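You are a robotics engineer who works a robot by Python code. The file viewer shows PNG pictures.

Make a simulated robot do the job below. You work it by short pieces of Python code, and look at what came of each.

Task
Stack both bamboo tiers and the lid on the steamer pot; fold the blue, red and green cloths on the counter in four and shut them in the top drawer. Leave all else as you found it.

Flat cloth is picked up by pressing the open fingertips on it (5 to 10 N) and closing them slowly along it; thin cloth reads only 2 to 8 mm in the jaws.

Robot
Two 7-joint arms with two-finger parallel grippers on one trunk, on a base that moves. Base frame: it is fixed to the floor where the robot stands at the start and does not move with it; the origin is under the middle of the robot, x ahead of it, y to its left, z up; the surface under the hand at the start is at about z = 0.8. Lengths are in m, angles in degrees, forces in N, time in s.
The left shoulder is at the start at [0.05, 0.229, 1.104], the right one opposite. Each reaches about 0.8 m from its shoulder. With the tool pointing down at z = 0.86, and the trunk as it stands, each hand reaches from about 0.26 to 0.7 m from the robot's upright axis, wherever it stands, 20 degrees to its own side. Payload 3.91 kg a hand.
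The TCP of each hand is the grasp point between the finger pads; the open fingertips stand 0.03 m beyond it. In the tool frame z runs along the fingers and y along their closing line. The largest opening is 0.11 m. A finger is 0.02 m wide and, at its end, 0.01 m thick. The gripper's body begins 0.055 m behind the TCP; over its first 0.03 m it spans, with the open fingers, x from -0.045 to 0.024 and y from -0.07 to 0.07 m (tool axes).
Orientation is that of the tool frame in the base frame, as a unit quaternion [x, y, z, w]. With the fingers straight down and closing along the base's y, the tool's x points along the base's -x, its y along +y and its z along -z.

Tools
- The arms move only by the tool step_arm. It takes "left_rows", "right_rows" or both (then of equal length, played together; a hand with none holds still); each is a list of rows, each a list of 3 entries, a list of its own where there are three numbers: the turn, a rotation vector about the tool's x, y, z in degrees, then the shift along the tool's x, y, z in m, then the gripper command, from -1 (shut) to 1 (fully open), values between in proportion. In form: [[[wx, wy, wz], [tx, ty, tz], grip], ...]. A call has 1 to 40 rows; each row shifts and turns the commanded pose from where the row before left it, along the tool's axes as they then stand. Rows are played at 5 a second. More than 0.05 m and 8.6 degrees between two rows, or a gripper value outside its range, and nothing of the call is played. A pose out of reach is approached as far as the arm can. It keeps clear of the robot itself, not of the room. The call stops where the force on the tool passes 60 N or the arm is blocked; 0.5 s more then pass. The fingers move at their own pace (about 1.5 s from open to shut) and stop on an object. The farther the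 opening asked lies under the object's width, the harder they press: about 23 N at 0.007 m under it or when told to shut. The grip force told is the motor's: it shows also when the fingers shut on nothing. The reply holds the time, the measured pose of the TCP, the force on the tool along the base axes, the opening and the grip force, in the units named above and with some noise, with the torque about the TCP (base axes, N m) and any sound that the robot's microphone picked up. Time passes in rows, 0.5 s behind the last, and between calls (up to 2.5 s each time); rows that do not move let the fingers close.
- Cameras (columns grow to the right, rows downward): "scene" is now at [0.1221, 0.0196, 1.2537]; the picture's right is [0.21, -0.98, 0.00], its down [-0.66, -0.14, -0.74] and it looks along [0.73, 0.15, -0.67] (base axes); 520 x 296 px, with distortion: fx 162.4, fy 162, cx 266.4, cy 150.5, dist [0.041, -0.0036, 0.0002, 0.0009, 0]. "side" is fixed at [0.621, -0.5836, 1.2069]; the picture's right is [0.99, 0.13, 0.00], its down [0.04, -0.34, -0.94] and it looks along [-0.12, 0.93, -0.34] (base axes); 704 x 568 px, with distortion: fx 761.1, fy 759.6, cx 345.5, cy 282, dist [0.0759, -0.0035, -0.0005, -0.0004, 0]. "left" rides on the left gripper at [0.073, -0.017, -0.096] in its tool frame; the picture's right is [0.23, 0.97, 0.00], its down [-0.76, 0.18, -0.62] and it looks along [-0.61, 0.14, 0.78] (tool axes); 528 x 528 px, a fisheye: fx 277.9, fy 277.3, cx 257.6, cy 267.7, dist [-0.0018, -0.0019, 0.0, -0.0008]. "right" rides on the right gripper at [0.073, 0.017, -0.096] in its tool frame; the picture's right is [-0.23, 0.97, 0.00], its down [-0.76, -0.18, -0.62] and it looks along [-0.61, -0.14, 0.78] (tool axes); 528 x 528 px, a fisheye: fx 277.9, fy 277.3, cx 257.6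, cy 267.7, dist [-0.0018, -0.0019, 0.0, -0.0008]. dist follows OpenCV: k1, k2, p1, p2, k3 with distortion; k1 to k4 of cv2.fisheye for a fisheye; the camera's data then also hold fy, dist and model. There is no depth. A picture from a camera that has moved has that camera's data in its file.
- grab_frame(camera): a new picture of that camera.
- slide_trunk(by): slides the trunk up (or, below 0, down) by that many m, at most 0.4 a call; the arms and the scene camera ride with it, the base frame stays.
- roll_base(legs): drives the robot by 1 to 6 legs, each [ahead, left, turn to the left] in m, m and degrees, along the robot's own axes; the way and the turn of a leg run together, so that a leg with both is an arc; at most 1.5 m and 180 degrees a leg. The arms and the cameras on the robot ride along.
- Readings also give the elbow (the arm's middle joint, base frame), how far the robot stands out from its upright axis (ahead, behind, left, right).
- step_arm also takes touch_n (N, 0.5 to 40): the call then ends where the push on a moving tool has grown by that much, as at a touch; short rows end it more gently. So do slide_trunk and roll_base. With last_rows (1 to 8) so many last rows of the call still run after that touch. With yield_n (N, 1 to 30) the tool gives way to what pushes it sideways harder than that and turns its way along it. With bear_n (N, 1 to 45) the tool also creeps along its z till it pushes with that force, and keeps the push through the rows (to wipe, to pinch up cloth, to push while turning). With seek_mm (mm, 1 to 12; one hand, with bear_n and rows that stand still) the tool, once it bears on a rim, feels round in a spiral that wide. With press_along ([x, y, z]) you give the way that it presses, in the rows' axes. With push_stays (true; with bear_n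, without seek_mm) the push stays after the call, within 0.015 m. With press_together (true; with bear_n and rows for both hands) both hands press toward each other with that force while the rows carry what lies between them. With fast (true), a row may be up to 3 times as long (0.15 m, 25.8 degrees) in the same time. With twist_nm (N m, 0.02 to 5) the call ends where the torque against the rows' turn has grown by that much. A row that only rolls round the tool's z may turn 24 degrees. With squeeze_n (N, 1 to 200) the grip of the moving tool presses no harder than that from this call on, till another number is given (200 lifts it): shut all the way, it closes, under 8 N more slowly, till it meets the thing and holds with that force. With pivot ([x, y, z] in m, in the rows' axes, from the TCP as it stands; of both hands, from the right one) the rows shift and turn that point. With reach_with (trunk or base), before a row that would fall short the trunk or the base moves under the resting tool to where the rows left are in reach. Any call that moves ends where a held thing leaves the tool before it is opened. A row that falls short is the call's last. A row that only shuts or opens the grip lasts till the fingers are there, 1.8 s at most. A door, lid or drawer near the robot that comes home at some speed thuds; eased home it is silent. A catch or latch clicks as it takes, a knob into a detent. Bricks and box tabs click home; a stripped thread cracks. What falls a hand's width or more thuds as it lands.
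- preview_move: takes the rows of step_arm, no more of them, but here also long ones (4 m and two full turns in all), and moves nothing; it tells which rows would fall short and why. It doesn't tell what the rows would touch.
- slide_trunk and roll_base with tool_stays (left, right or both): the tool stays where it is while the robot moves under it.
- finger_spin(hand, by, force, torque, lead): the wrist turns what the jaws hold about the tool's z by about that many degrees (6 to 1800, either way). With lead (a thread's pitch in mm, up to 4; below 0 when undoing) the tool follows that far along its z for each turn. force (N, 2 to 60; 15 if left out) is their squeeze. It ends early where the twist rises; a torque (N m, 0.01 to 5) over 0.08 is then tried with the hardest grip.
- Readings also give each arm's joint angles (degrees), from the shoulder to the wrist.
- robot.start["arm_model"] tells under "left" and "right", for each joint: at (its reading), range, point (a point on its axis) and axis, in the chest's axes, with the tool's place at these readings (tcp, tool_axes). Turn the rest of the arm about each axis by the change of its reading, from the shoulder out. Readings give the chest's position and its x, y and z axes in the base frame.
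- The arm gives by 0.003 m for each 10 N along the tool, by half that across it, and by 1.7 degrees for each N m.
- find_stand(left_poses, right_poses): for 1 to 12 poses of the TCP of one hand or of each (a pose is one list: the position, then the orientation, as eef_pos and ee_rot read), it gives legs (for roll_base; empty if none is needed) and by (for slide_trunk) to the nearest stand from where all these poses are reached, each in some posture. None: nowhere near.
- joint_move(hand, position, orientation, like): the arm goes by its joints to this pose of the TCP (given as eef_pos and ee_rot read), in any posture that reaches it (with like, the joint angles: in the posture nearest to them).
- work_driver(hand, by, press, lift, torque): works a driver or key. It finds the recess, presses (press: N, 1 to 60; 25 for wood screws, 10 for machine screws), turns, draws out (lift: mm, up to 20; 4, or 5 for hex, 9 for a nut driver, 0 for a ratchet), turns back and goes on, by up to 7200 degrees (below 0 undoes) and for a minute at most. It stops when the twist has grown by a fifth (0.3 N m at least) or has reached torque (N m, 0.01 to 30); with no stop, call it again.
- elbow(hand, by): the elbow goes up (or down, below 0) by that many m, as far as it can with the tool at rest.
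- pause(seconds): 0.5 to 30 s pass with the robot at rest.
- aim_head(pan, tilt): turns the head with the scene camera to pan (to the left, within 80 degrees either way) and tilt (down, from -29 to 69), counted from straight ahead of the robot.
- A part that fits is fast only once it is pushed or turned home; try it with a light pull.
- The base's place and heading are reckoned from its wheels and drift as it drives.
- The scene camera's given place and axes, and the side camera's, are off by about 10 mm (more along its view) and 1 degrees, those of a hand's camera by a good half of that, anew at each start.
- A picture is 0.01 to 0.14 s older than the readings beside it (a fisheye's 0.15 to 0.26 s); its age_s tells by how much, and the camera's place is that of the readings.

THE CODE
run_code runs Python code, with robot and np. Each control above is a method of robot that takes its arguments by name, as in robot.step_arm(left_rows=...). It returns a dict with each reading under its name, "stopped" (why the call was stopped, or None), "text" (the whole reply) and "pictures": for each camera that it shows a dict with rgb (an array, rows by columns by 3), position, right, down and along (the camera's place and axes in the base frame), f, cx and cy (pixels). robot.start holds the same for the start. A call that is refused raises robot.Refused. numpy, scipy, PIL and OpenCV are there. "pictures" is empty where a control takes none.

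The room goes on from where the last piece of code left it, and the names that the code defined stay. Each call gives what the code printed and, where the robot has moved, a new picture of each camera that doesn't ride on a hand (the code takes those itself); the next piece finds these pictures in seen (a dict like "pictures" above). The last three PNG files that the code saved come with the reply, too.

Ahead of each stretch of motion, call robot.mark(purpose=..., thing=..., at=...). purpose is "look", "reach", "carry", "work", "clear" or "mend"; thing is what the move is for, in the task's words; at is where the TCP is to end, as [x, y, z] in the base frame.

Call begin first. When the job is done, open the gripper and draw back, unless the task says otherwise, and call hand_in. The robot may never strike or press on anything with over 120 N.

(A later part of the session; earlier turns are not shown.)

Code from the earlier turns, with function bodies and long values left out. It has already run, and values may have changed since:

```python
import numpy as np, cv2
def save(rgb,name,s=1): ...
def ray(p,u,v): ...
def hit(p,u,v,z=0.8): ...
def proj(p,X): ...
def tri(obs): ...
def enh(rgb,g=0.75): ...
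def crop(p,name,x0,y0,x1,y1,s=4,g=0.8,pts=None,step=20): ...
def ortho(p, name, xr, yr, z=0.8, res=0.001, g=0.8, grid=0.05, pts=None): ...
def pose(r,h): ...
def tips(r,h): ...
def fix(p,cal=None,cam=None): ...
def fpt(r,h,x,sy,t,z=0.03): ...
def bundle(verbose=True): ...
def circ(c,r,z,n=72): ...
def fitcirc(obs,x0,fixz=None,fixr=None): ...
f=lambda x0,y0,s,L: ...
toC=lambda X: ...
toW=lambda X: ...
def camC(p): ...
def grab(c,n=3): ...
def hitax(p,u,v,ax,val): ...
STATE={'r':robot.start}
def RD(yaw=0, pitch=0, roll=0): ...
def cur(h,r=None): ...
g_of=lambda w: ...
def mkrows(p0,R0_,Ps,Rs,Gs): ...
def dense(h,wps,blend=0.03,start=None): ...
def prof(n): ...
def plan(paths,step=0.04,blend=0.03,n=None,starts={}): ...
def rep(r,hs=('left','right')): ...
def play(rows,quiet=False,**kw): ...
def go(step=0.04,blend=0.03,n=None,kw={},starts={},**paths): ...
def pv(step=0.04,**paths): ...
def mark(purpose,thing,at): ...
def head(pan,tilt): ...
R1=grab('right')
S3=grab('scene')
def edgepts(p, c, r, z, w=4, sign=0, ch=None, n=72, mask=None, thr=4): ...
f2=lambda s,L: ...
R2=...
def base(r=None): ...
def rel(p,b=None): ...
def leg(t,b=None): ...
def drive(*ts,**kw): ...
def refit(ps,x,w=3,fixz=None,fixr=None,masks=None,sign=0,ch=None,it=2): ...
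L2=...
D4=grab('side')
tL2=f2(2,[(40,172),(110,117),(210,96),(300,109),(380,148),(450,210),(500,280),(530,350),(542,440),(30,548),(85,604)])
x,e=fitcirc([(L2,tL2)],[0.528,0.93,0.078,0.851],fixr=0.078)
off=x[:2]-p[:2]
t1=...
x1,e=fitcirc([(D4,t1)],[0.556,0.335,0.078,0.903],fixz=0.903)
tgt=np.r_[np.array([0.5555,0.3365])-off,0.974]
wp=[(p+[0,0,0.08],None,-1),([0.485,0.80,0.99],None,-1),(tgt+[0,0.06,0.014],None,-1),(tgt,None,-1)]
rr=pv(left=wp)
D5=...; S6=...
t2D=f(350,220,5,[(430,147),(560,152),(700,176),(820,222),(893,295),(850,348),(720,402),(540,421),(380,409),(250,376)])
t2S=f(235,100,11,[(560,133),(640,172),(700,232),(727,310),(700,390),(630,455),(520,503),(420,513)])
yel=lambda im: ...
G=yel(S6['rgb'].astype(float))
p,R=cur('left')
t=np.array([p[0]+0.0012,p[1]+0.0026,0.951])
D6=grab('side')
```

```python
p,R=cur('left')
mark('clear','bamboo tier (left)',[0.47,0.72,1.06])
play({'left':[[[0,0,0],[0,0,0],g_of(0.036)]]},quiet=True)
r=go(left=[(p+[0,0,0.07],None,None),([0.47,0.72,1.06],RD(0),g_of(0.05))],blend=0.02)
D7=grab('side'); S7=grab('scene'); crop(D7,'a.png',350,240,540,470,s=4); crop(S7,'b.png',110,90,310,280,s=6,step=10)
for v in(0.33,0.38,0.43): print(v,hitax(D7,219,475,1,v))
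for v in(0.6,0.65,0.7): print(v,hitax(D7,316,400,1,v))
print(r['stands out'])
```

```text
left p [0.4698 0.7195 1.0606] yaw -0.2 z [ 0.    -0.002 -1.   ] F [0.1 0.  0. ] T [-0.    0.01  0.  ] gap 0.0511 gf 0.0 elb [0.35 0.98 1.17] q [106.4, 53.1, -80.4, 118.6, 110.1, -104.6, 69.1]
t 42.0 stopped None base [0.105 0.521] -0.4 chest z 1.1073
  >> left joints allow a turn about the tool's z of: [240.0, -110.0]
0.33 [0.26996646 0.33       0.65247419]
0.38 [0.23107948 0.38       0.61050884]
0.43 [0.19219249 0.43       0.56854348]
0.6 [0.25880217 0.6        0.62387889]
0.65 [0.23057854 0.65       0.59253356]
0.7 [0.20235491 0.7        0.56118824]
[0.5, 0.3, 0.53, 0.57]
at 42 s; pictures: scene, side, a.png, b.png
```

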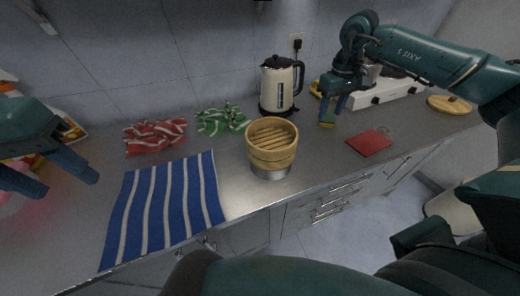

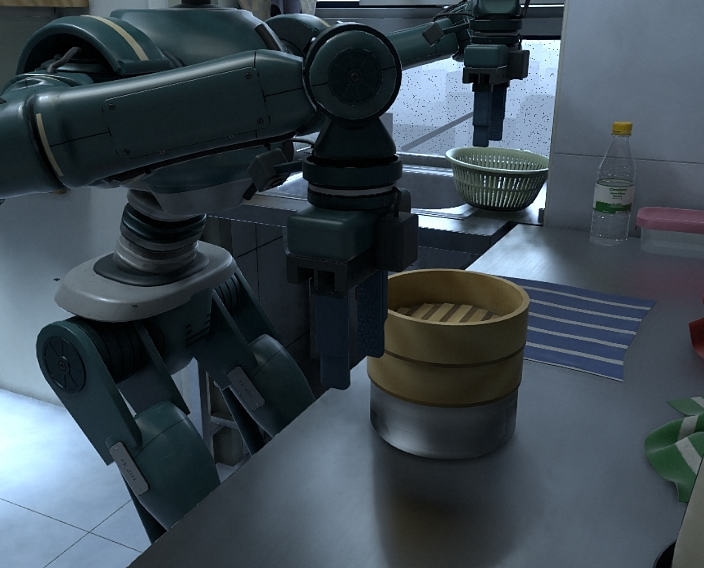

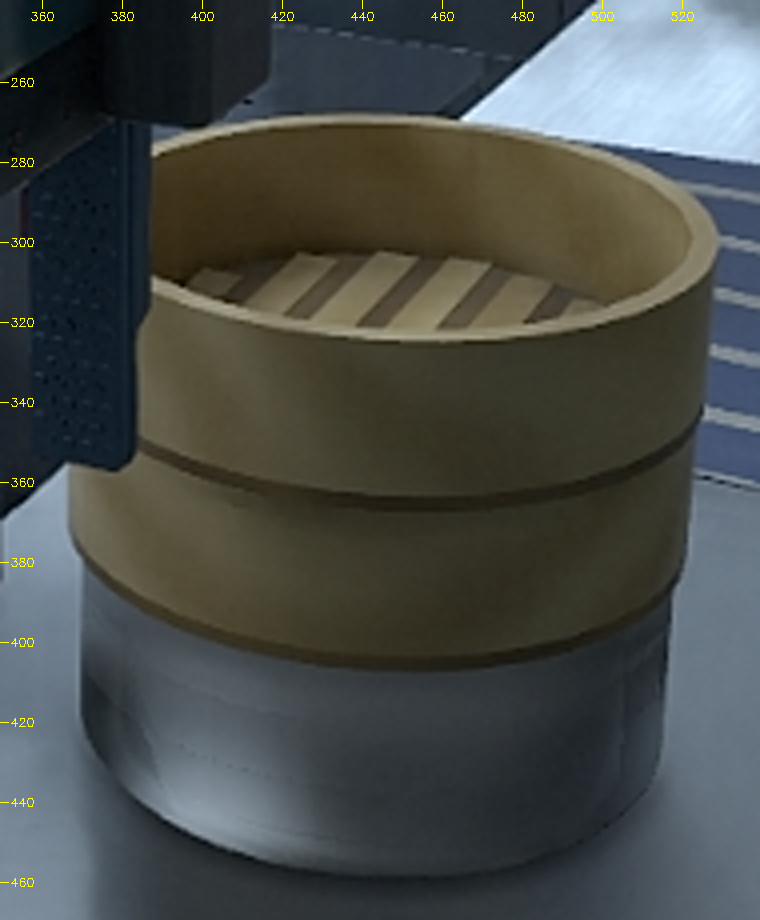

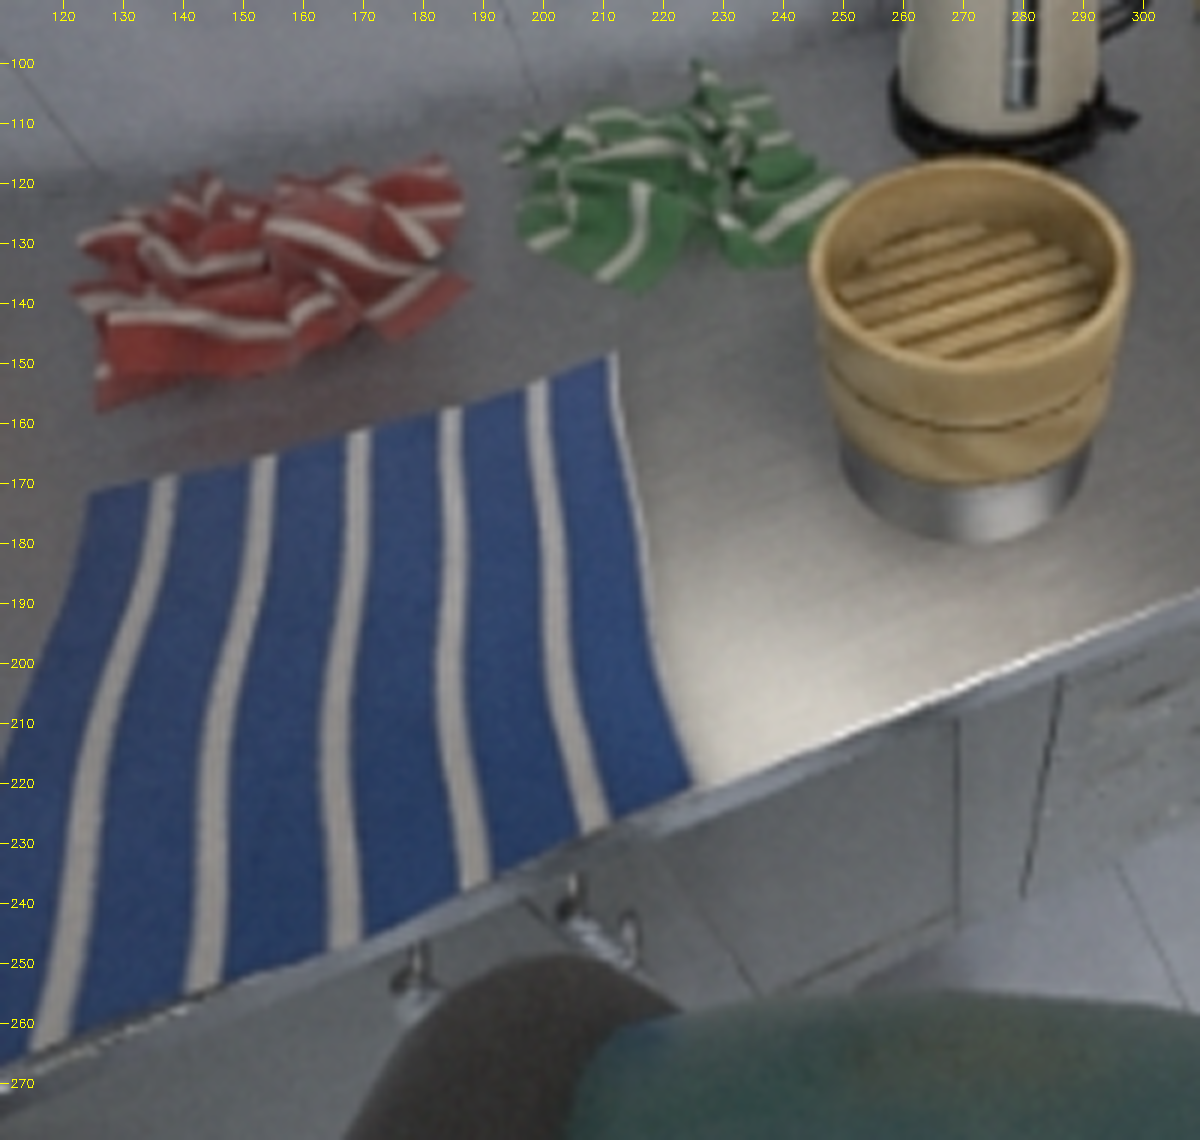

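```python
mark('reach','steamer lid',[0.547,-0.552,0.98])
r=drive((0.105,-0.17,-0.4))
R5=grab('right'); S8=grab('scene')
save(enh(R5['rgb']),'a.png',2); save(enh(S8['rgb']),'b.png',3)
```

```text
left p [0.4698 0.0219 1.0607] yaw -1.4 z [ 0.    -0.002 -1.   ] F [ 0.  -0.4 -0.1] T [0.05 0.02 0.  ] gap 0.0511 gf 0.2 elb [0.36 0.29 1.17] q [106.4, 53.1, -80.4, 118.6, 110.1, -104.6, 69.1]
right p [ 0.5382 -0.5595  0.9796] yaw -1.2 z [-0.005  0.003 -1.   ] F [ 0.2 -0.  -0.1] T [-0.    0.03  0.  ] gap 0.05 gf 0.1 elb [ 0.27 -0.68  1.1 ] q [85.7, 67.6, -73.2, 98.2, -89.6, 103.0, -149.9]
t 48.2 stopped None base [ 0.101 -0.169] -1.4 chest z 1.1073
at 48 s; pictures: scene, side, a.png, b.png
```

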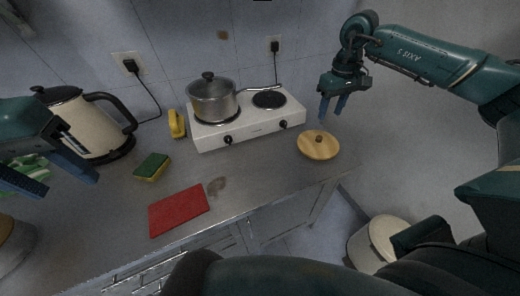

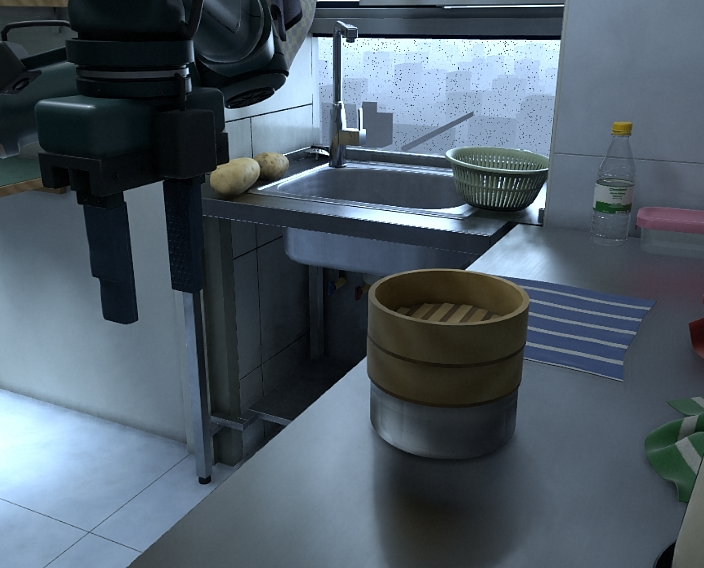

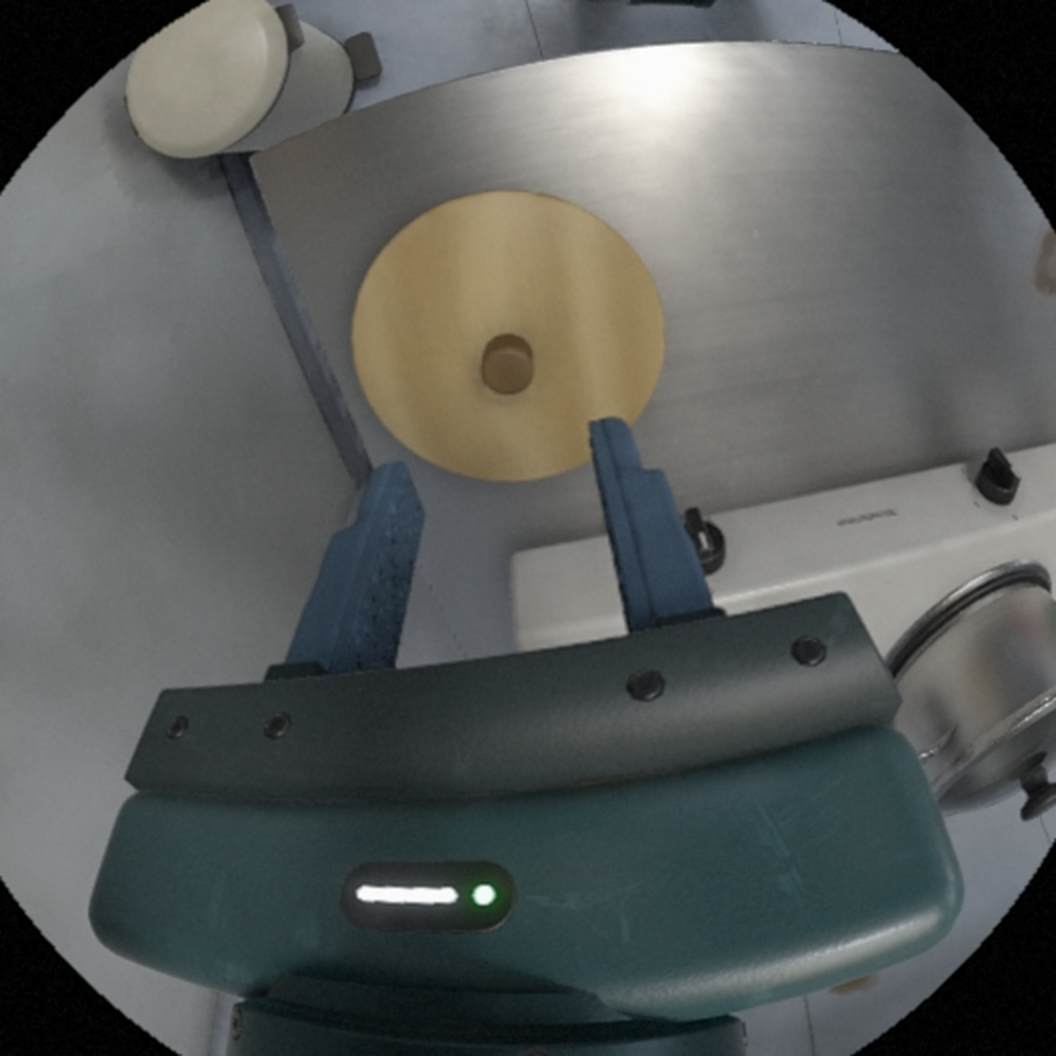

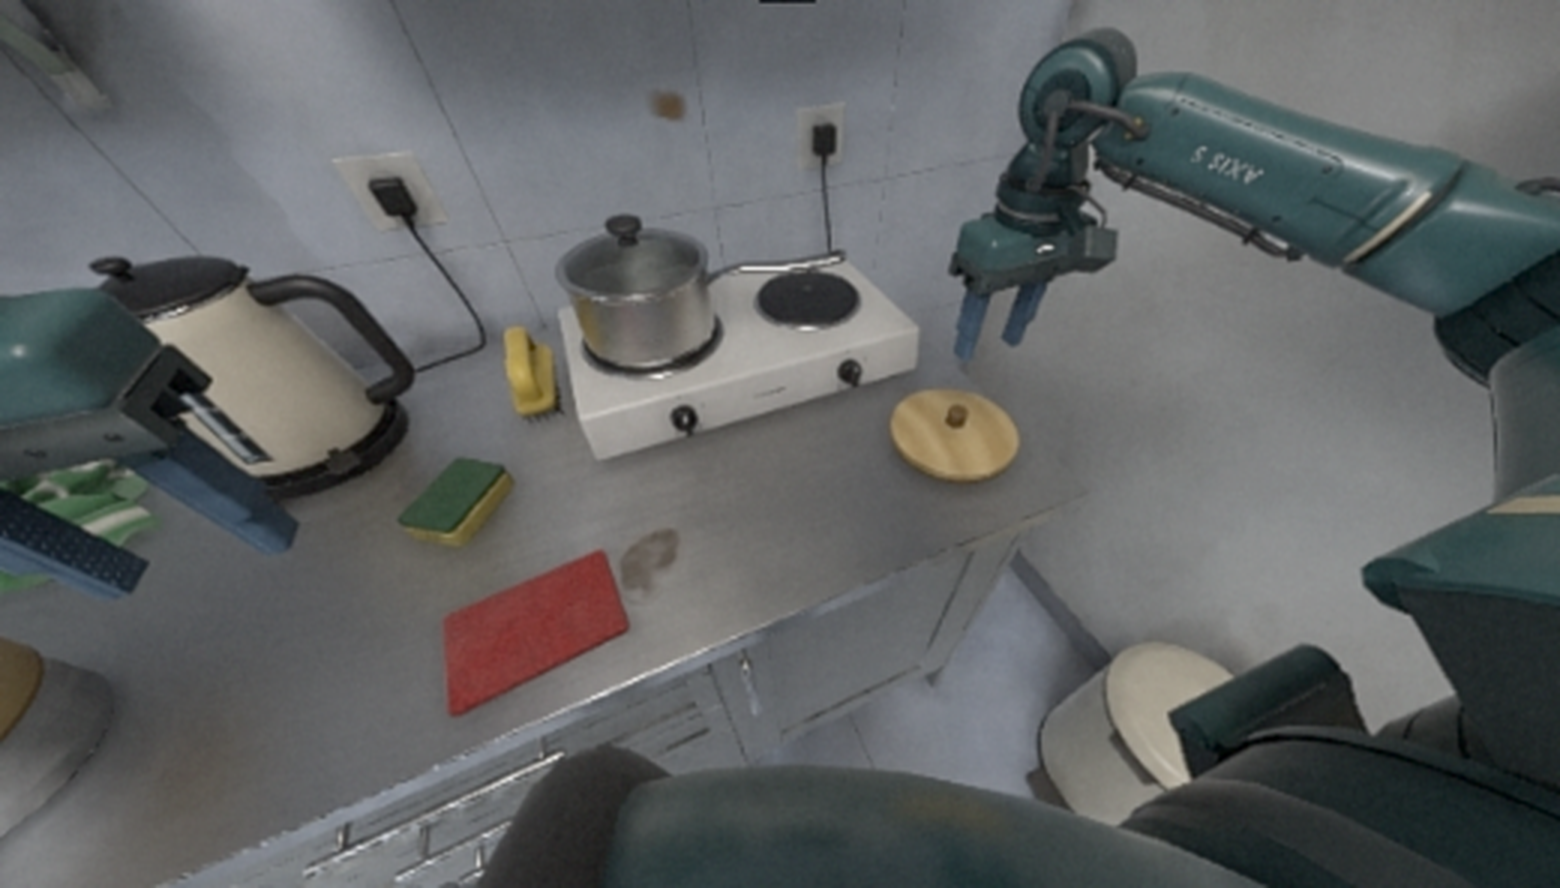

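```python
ld5=f2(2,[(352,335),(375,262),(440,205),(510,190),(585,207),(645,262),(665,335),(648,402),(570,470),(510,482),(440,467),(378,416)])
xl,e=fitcirc([(R5,ld5)],[0.55,-0.55,0.078,0.82],fixr=0.0775); print(xl,e)
xl2=refit([R5],xl.copy(),fixr=0.0775,ch=yel,sign=-1); print(xl2)
print(tri([(R5,508/2-.5,372/2-.5),(S8,958/3-.5,411/3-.5)]))
print('old',tri([(R1,93,253.7),(R2,58,328),(S3,318.8,147.8)]))
print('old base of knob',tri([(R1,99.5,245),(R2,63,316),(S3,318.5,151.3)]))
c=xl2[0]
crop(R5,'a.png',225,150,285,215,s=14,step=10,pts=np.vstack([circ(c[:2],0.011,0.858,24),circ(c[:2],0.011,0.836,24)]))
crop(S8,'b.png',290,122,345,168,s=16,step=10,pts=np.vstack([circ(c[:2],0.011,0.858,12),circ(c[:2],0.011,0.836,12),circ(c[:2],0.0775,c[3],24)]))
crop(R2,'c.png',0,210,170,360,s=6)
```

```text
[ 0.5474 -0.5597  0.078   0.8207] 0.25
(array([ 0.5477, -0.5603,  0.0775,  0.82  ]), np.float64(0.39), [69])
(array([ 0.55067786, -0.56018254,  0.84720685]), [array([0.9, 1. ]), array([0.3, 0.2])])
old (array([ 0.55099937, -0.55636922,  0.85147334]), [array([0.4, 1.6]), array([-2.5,  1.9]), array([-0.2,  0.7])])
old base of knob (array([ 0.55009336, -0.55692049,  0.83608758]), [array([-0.4,  0.4]), array([-0.7, -0.9]), array([-0.2, -0. ])])
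at 48 s; pictures: a.png, b.png, c.png
```

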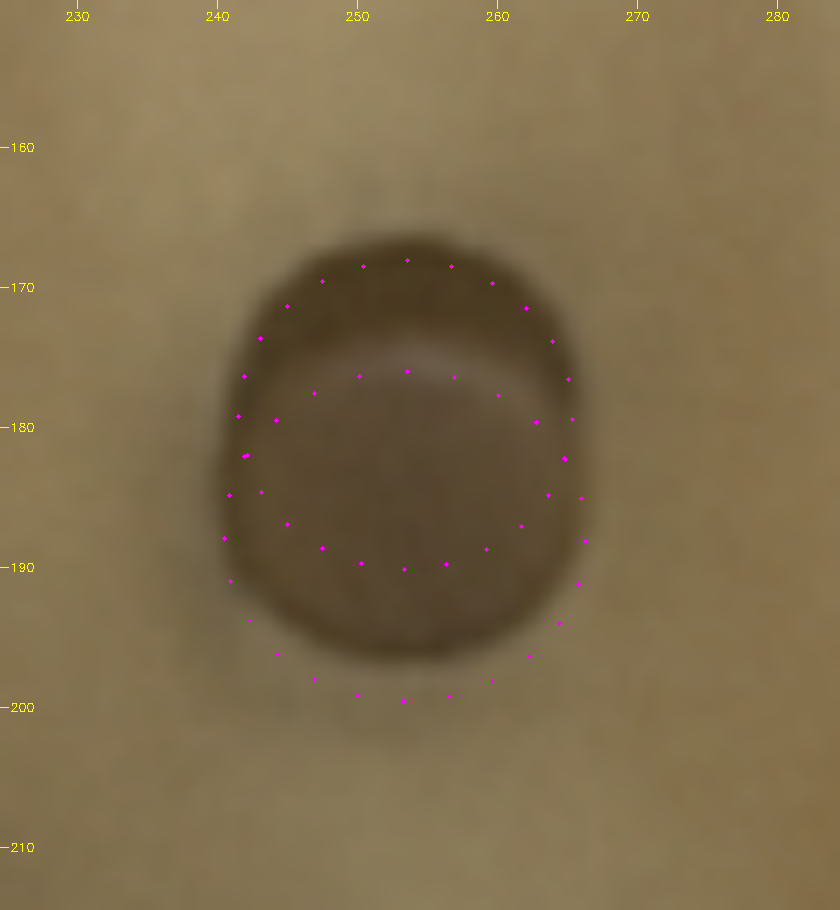

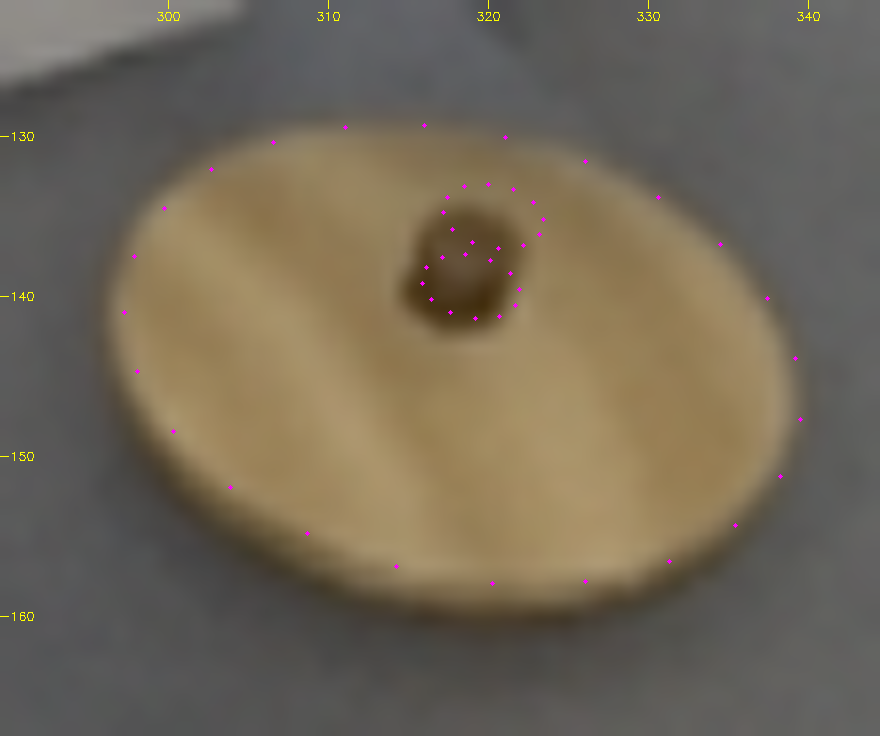

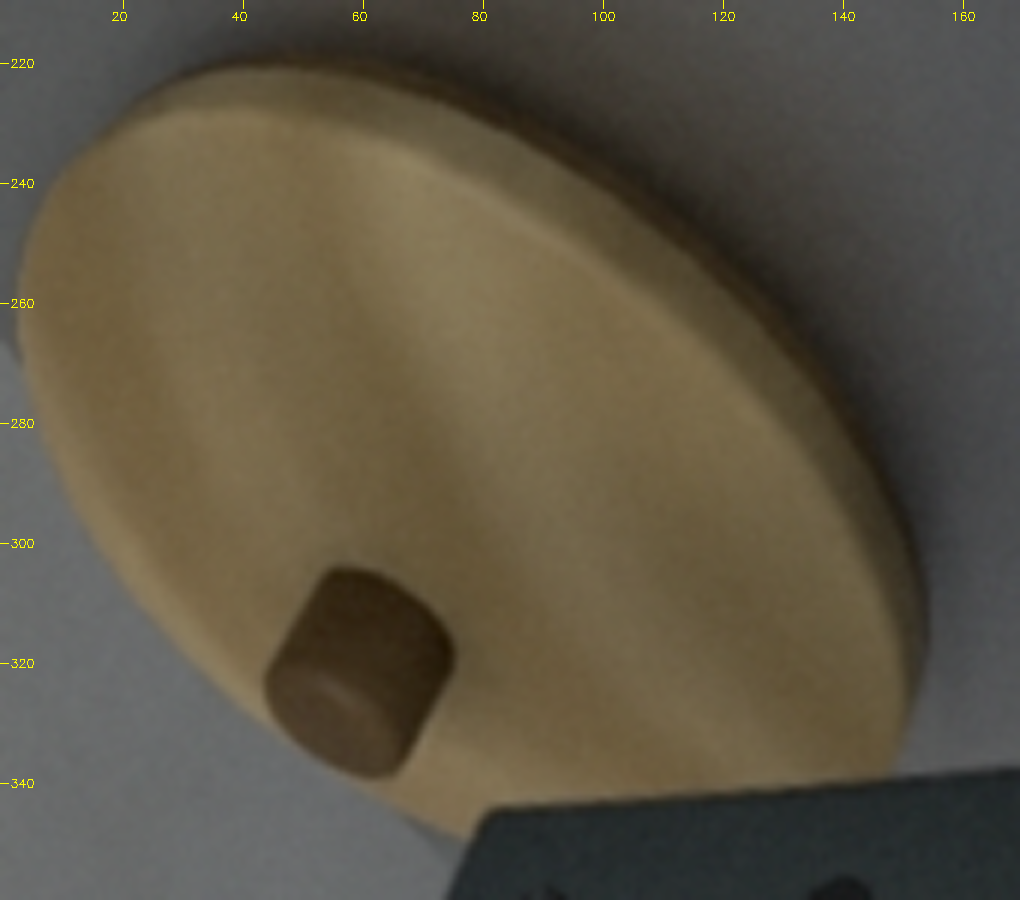

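```python
tp=np.array([0.5477,-0.5603,0.8668])
mark('reach','steamer lid',tp)
r=go(right=[(tp+[0,0,0.04],RD(0),g_of(0.05)),(tp,None,g_of(0.046))],step=0.025,blend=0.015)
if not r['stopped'] and abs(r['right_ft_force'][2])<3:
    r=play({'right':[[[0,0,0],[0,0,0],-1]]})
    R6=grab('right'); save(enh(R6['rgb']),'a.png',2)
```

```text
right p [ 0.5482 -0.5599  0.8665] yaw 0.1 z [-0.002 -0.002 -1.   ] F [0. 0. 0.] T [0. 0. 0.] gap 0.0459 gf 0.1 elb [ 0.27 -0.68  1.07] q [73.4, 66.6, -77.8, 96.3, -96.9, 87.8, -152.5]
t 50.0 stopped None base [ 0.101 -0.169] -1.4 chest z 1.1075
  >> right joints allow a turn about the tool's z of: [320.0, -20.0]
right p [ 0.5482 -0.5598  0.8669] yaw 0.1 z [-0.002 -0.002 -1.   ] F [ 0.1  0.  -0.2] T [-0.01  0.02  0.01] gap 0.0226 gf 23.2 elb [ 0.27 -0.68  1.07] q [73.5, 66.7, -77.8, 96.3, -96.9, 87.9, -152.5]
t 50.9 stopped None base [ 0.101 -0.169] -1.4 chest z 1.1075
  >> left_mean force: [0.0, -0.09, -0.05] | right_mean force: [0.09, 0.0, -0.01] | right joints allow a turn about the tool's z of: [320.0, -20.0]
at 51 s; pictures: scene, side, a.png
```

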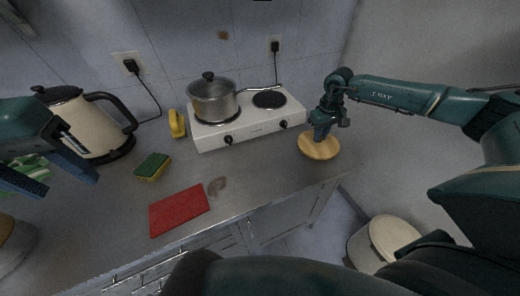

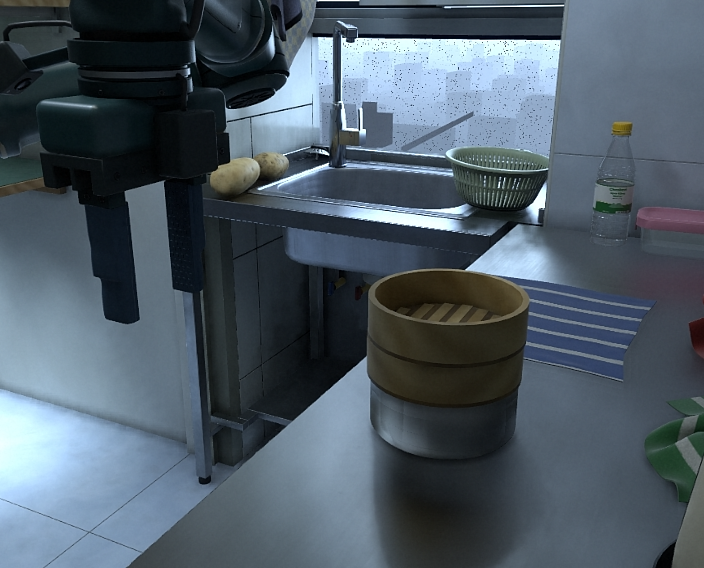

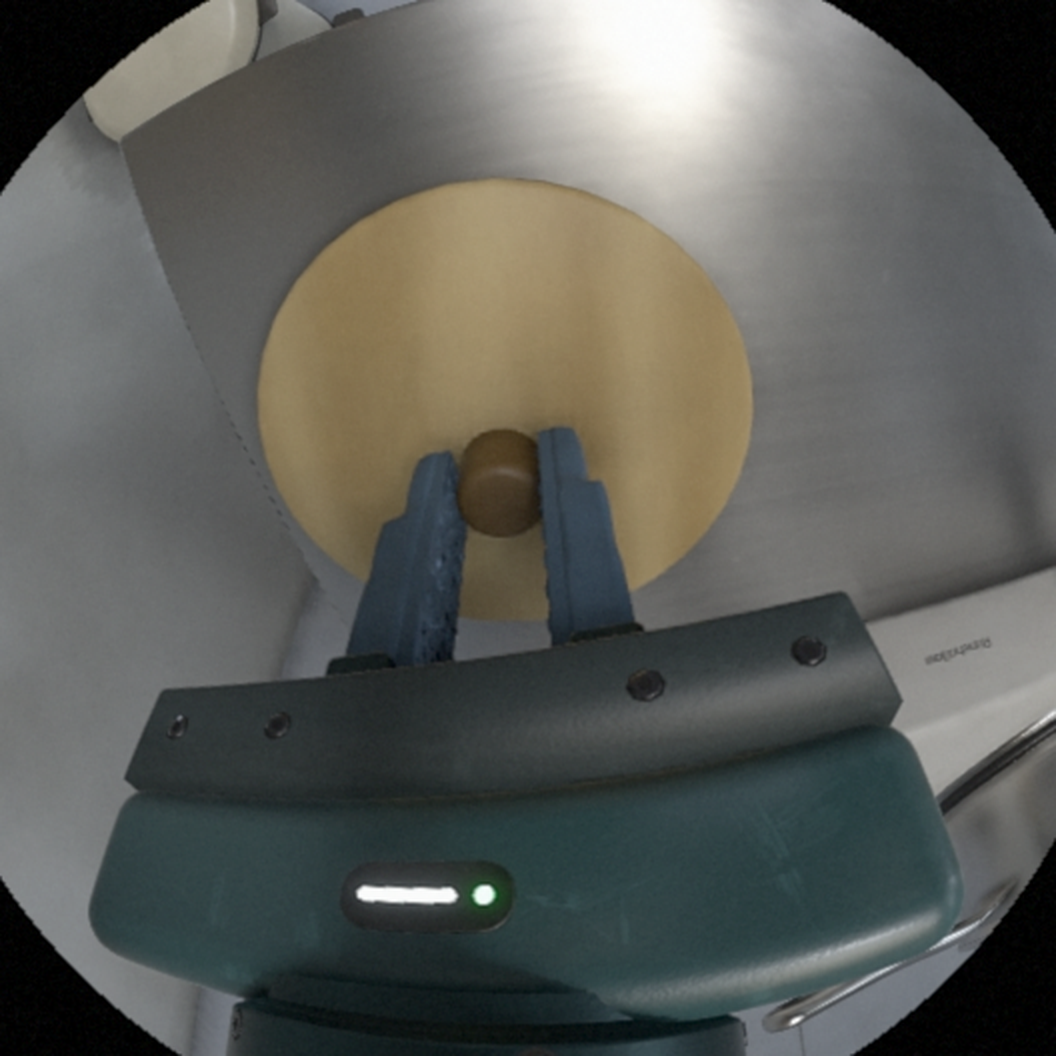

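```python
mark('carry','steamer lid',[0.556,0.3355,1.04])
STATE['r']=r=robot.slide_trunk(by=0.08); rep(r,['right'])
if r['right_finger_gap']>0.02:
    b=base()
    r=go(right=[(rel([0.416,-0.265,1.04]),RD(b[2]),-1)],step=0.03)
    r=drive((0.14,0.60,0))
    D8=grab('side'); S9=grab('scene'); R7=grab('right')
    p,R=cur('right')
    pts=np.vstack([circ(p[:2],0.0775,p[2]-0.047,48),circ([0.5565,0.3357],0.0775,0.945,48)])
    crop(D8,'a.png',350,170,550,400,s=4,pts=pts); crop(S9,'b.png',240,100,350,220,s=8,pts=pts,step=10); save(enh(R7['rgb']),'c.png',1.5)
```

```text
right p [ 0.5479 -0.5597  0.9464] yaw 0.1 z [-0.002 -0.002 -1.   ] F [ 0.3  0.  -1.2] T [-0.    0.04  0.01] gap 0.0226 gf 22.5 elb [ 0.27 -0.68  1.15] q [74.7, 66.8, -79.3, 96.4, -96.4, 87.4, -152.4]
t 52.5 stopped None base [ 0.101 -0.169] -1.4 chest z 1.1863
right p [ 0.5109 -0.4436  1.0408] yaw -1.4 z [ 0.002  0.    -1.   ] F [ 0.4 -0.1 -1.3] T [0.   0.04 0.  ] gap 0.0226 gf 23.1 elb [ 0.31 -0.66  1.17] q [83.3, 59.4, -73.4, 112.8, -89.0, 101.2, -127.1]
t 54.3 stopped None base [ 0.101 -0.169] -1.4 chest z 1.1863
  >> right joints allow a turn about the tool's z of: [300.0, -40.0]
left p [0.4833 0.2646 1.1405] yaw -1.2 z [ 0.    -0.002 -1.   ] F [-0.2  0.2  0. ] T [-0.01 -0.03  0.01] gap 0.0511 gf 0.2 elb [0.37 0.53 1.25] q [106.6, 53.1, -80.6, 118.5, 110.2, -104.6, 69.0]
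right p [ 0.526  -0.2016  1.0407] yaw -1.1 z [ 0.002  0.002 -1.   ] F [ 0.4  0.4 -1.2] T [-0.05  0.06  0.  ] gap 0.0226 gf 22.9 elb [ 0.33 -0.42  1.17] q [83.3, 59.4, -73.4, 112.8, -89.0, 101.2, -127.1]
t 63.0 stopped stopped in leg 1: the robot was blocked (no touch is felt but through what it carries); the commanded pose is now the measured one base [0.117 0.068] -1.2 chest z 1.1864
  >> stops so far: 1 | stopped in leg 1: the robot was blocked (no touch is felt but through what it carries); the commanded pose is now the measured one
at 63 s; pictures: scene, side, a.png, b.png, c.png
```

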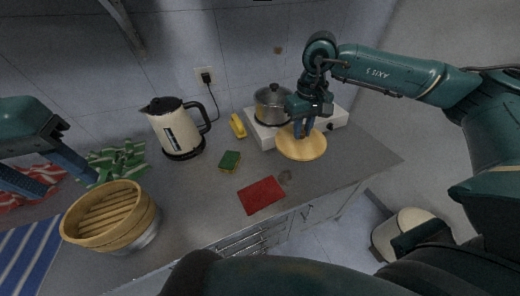

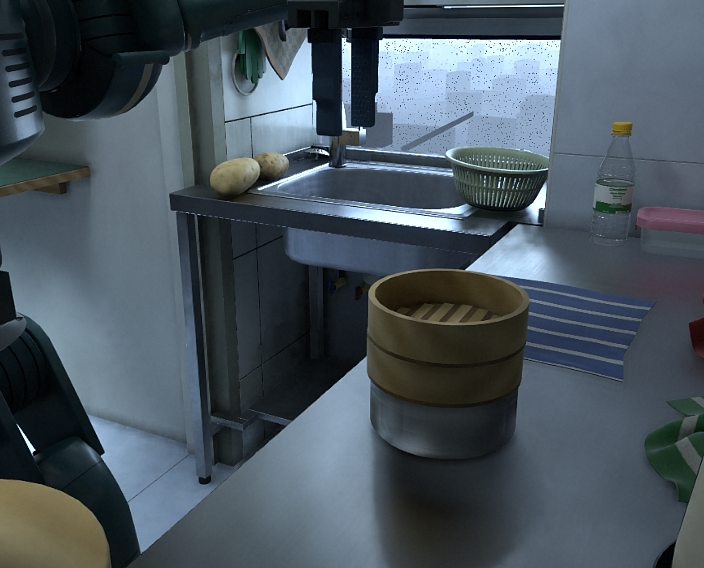

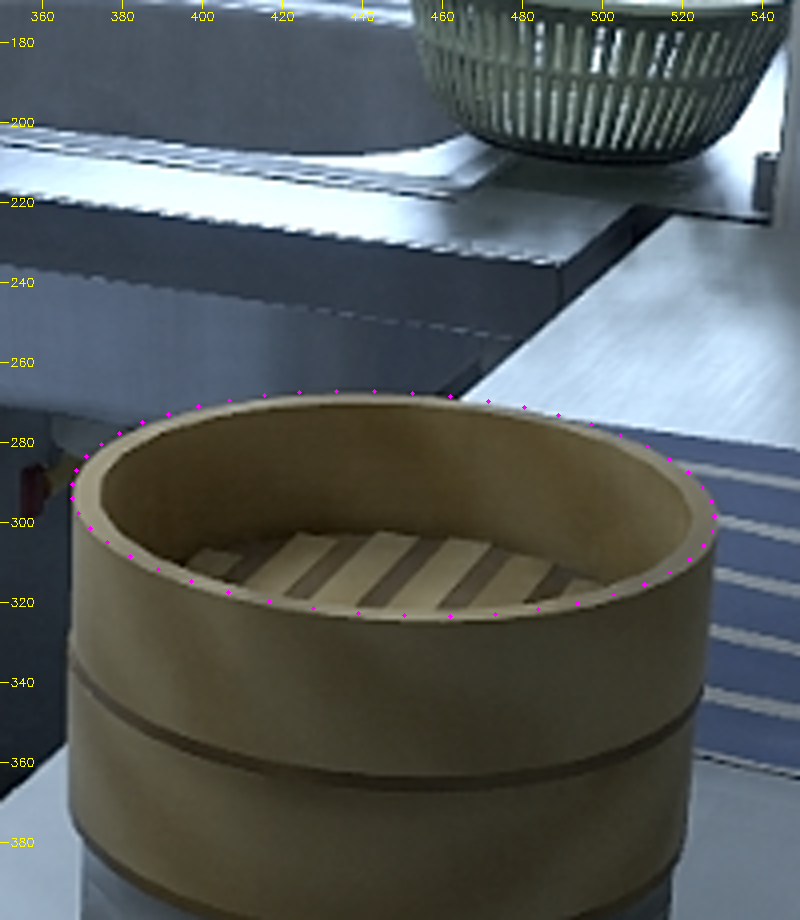

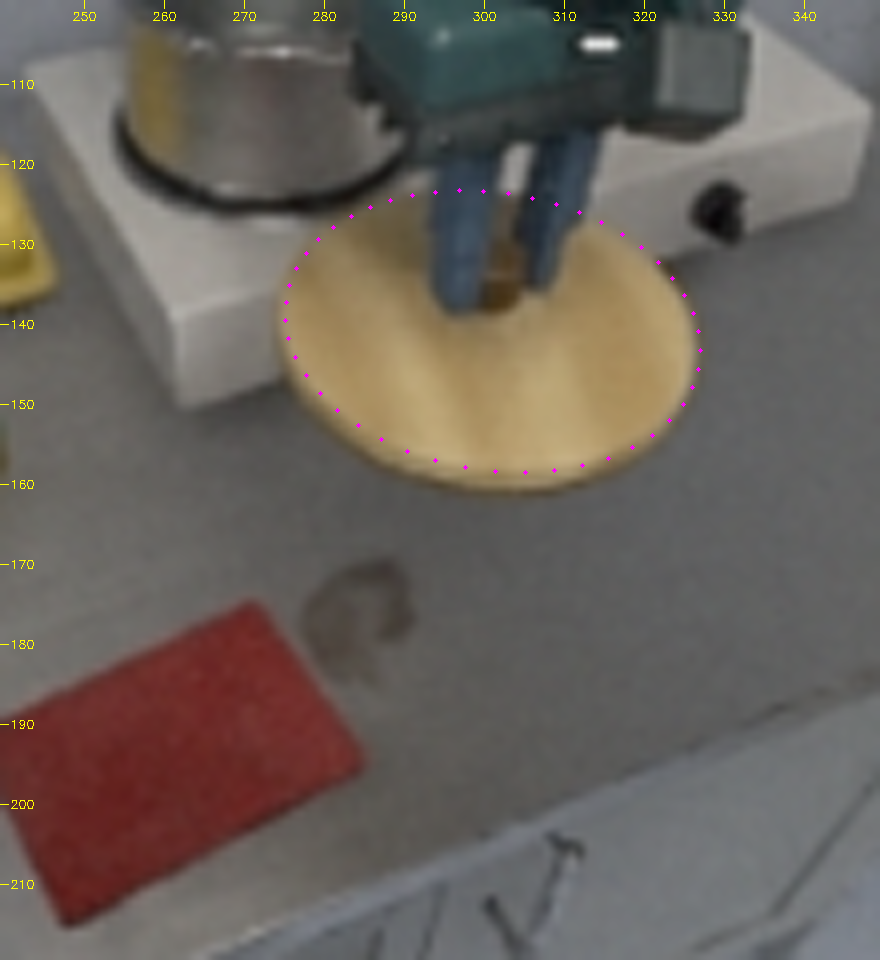

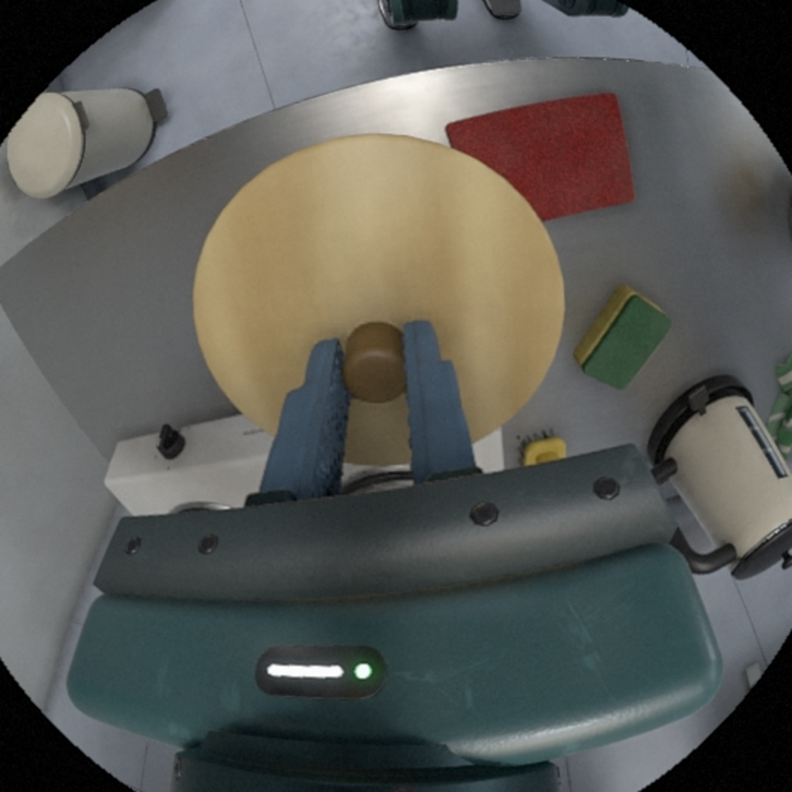

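```python
print(r['text'])
L4=grab('left',5); save(enh(L4['rgb'],0.6),'a.png',2)
crop(L4,'b.png',60,0,360,170,s=4,g=0.5)
crop(R7,'c.png',200,0,480,90,s=4,g=0.5)
```

```text
clock: 63.0
left_eef_pos: [0.5452, 0.0795, 1.1405]
left_ee_rot: [0.187, 0.982, -0.001, 0.0]
left_ft_force: [-0.1, 0.2, 0.0]
left_torque: [-0.02, -0.02, 0.01]
left_finger_gap: 0.0511
left_gripper_force: 0.2
left_joint angles: [106.6, 53.1, -80.6, 118.5, 110.2, -104.6, 69.0]
left_elbow: [0.5291, 0.369, 1.2469]
right_eef_pos: [0.4227, -0.3723, 1.0407]
right_ee_rot: [0.186, 0.982, 0.001, 0.001]
right_ft_force: [0.5, 0.2, -1.2]
right_torque: [-0.03, 0.07, 0.0]
right_finger_gap: 0.0226
right_gripper_force: 22.9
right_joint angles: [83.3, 59.4, -73.4, 112.8, -89.0, 101.2, -127.1]
right_elbow: [0.161, -0.508, 1.172]
trunk travel left (down, up): [-0.406, 0.097]
robot x, y, heading: [0.1336, 0.0233, -21.6]
stands out: [0.46, 0.3, 0.53, 0.55]
chest position: [0.1323, 0.0261, 1.1864]
chest axes: [[0.9293, -0.3692, -0.0001], [0.3692, 0.9293, 0.0001], [0.0, -0.0001, 1.0]]
head pan, tilt: [-22.1, 47.9]
stops so far: 1
stopped in leg 1: the robot was blocked (no touch is felt but through what it carries); the commanded pose is now the measured one
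at 63 s; pictures: a.png, b.png, c.png
```

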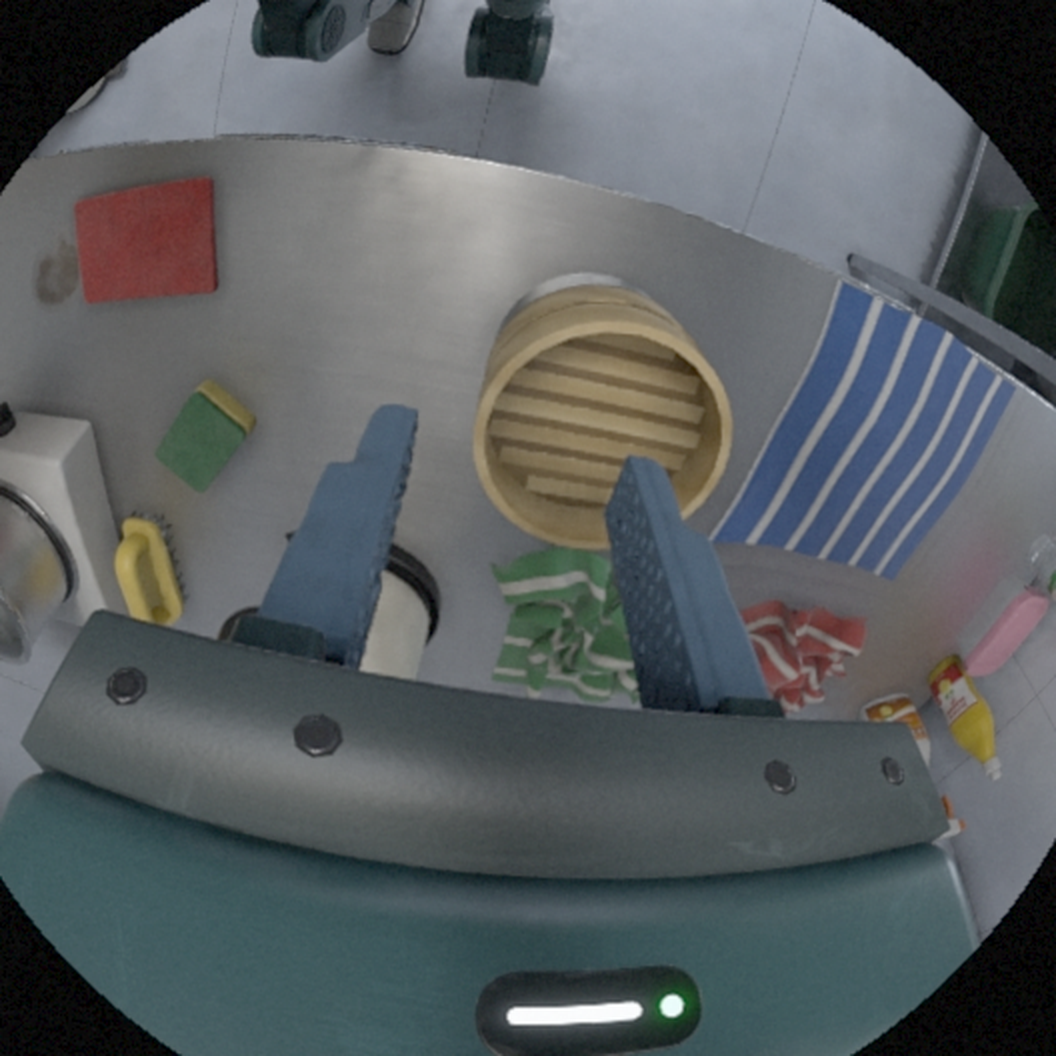

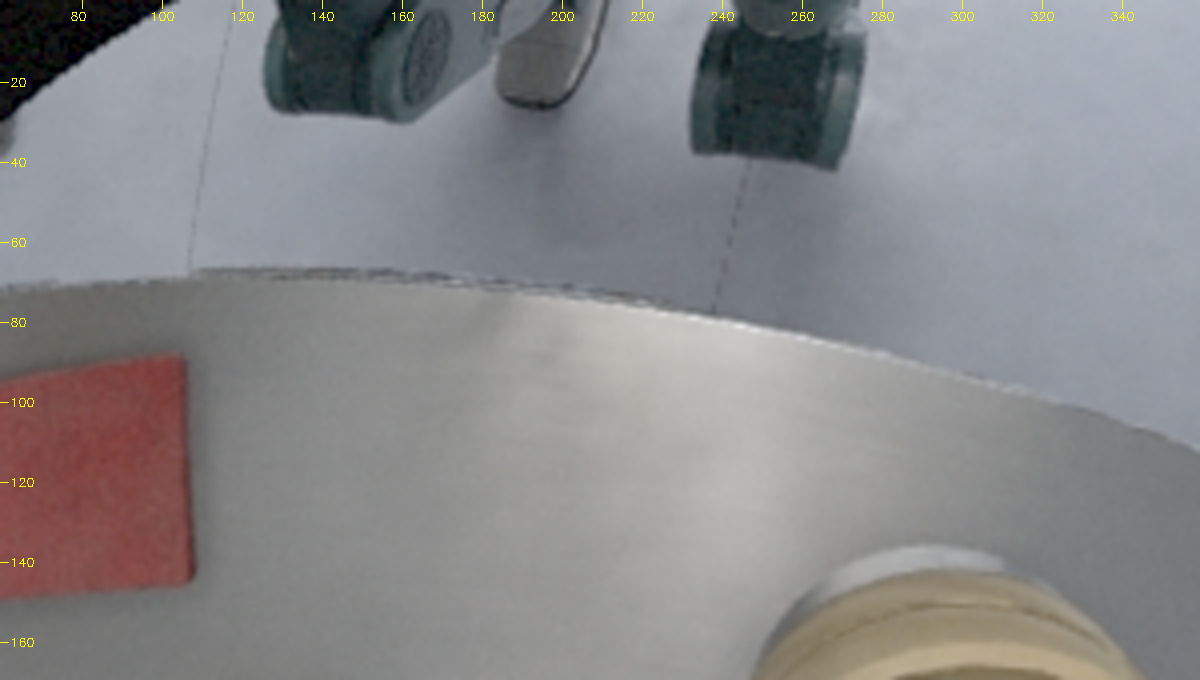

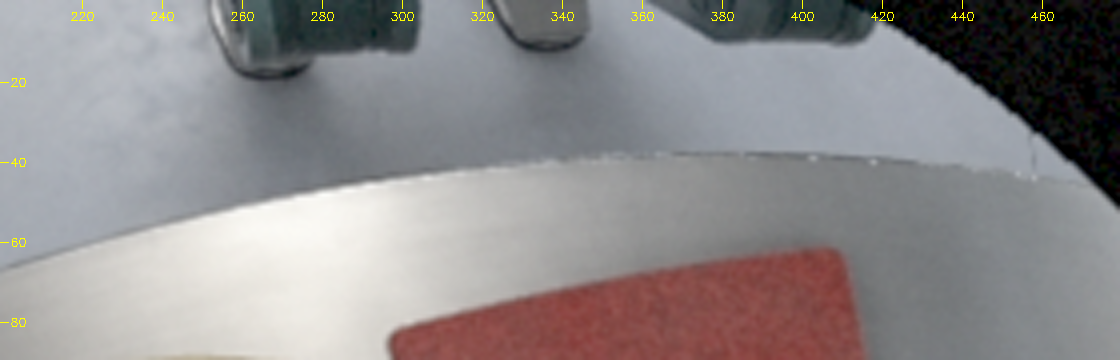

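```python
mark('carry','steamer lid',[0.51,0.3355,1.04])
r=drive((0.08,0.13,-1),(0.09,0.60,0))
D8=grab('side'); S9=grab('scene'); R7=grab('right')
p,R=cur('right')
pts=np.vstack([circ(p[:2],0.0775,p[2]-0.047,48),circ([0.5565,0.3357],0.0775,0.945,48)])
crop(D8,'a.png',290,170,550,400,s=4,pts=pts); crop(S9,'b.png',230,100,350,220,s=8,pts=pts,step=10); save(enh(R7['rgb']),'c.png',1.5)
```

```text
left p [0.4517 0.7885 1.1403] yaw -0.2 z [ 0.001 -0.004 -1.   ] F [-0.2 -0.1 -0.1] T [ 0.02 -0.02  0.01] gap 0.0511 gf 0.1 elb [0.33 1.05 1.25] q [106.6, 53.1, -80.6, 118.5, 110.2, -104.6, 69.0]
right p [0.5022 0.3228 1.0408] yaw -0.2 z [ 0.002  0.    -1.   ] F [ 0.2  0.2 -1.2] T [-0.02  0.02  0.  ] gap 0.0226 gf 22.9 elb [0.31 0.1  1.17] q [83.3, 59.4, -73.4, 112.8, -89.0, 101.2, -127.1]
t 68.2 stopped None base [0.089 0.589] -0.6 chest z 1.1863
  >> stops so far: 1
at 68 s; pictures: scene, side, a.png, b.png, c.png
```

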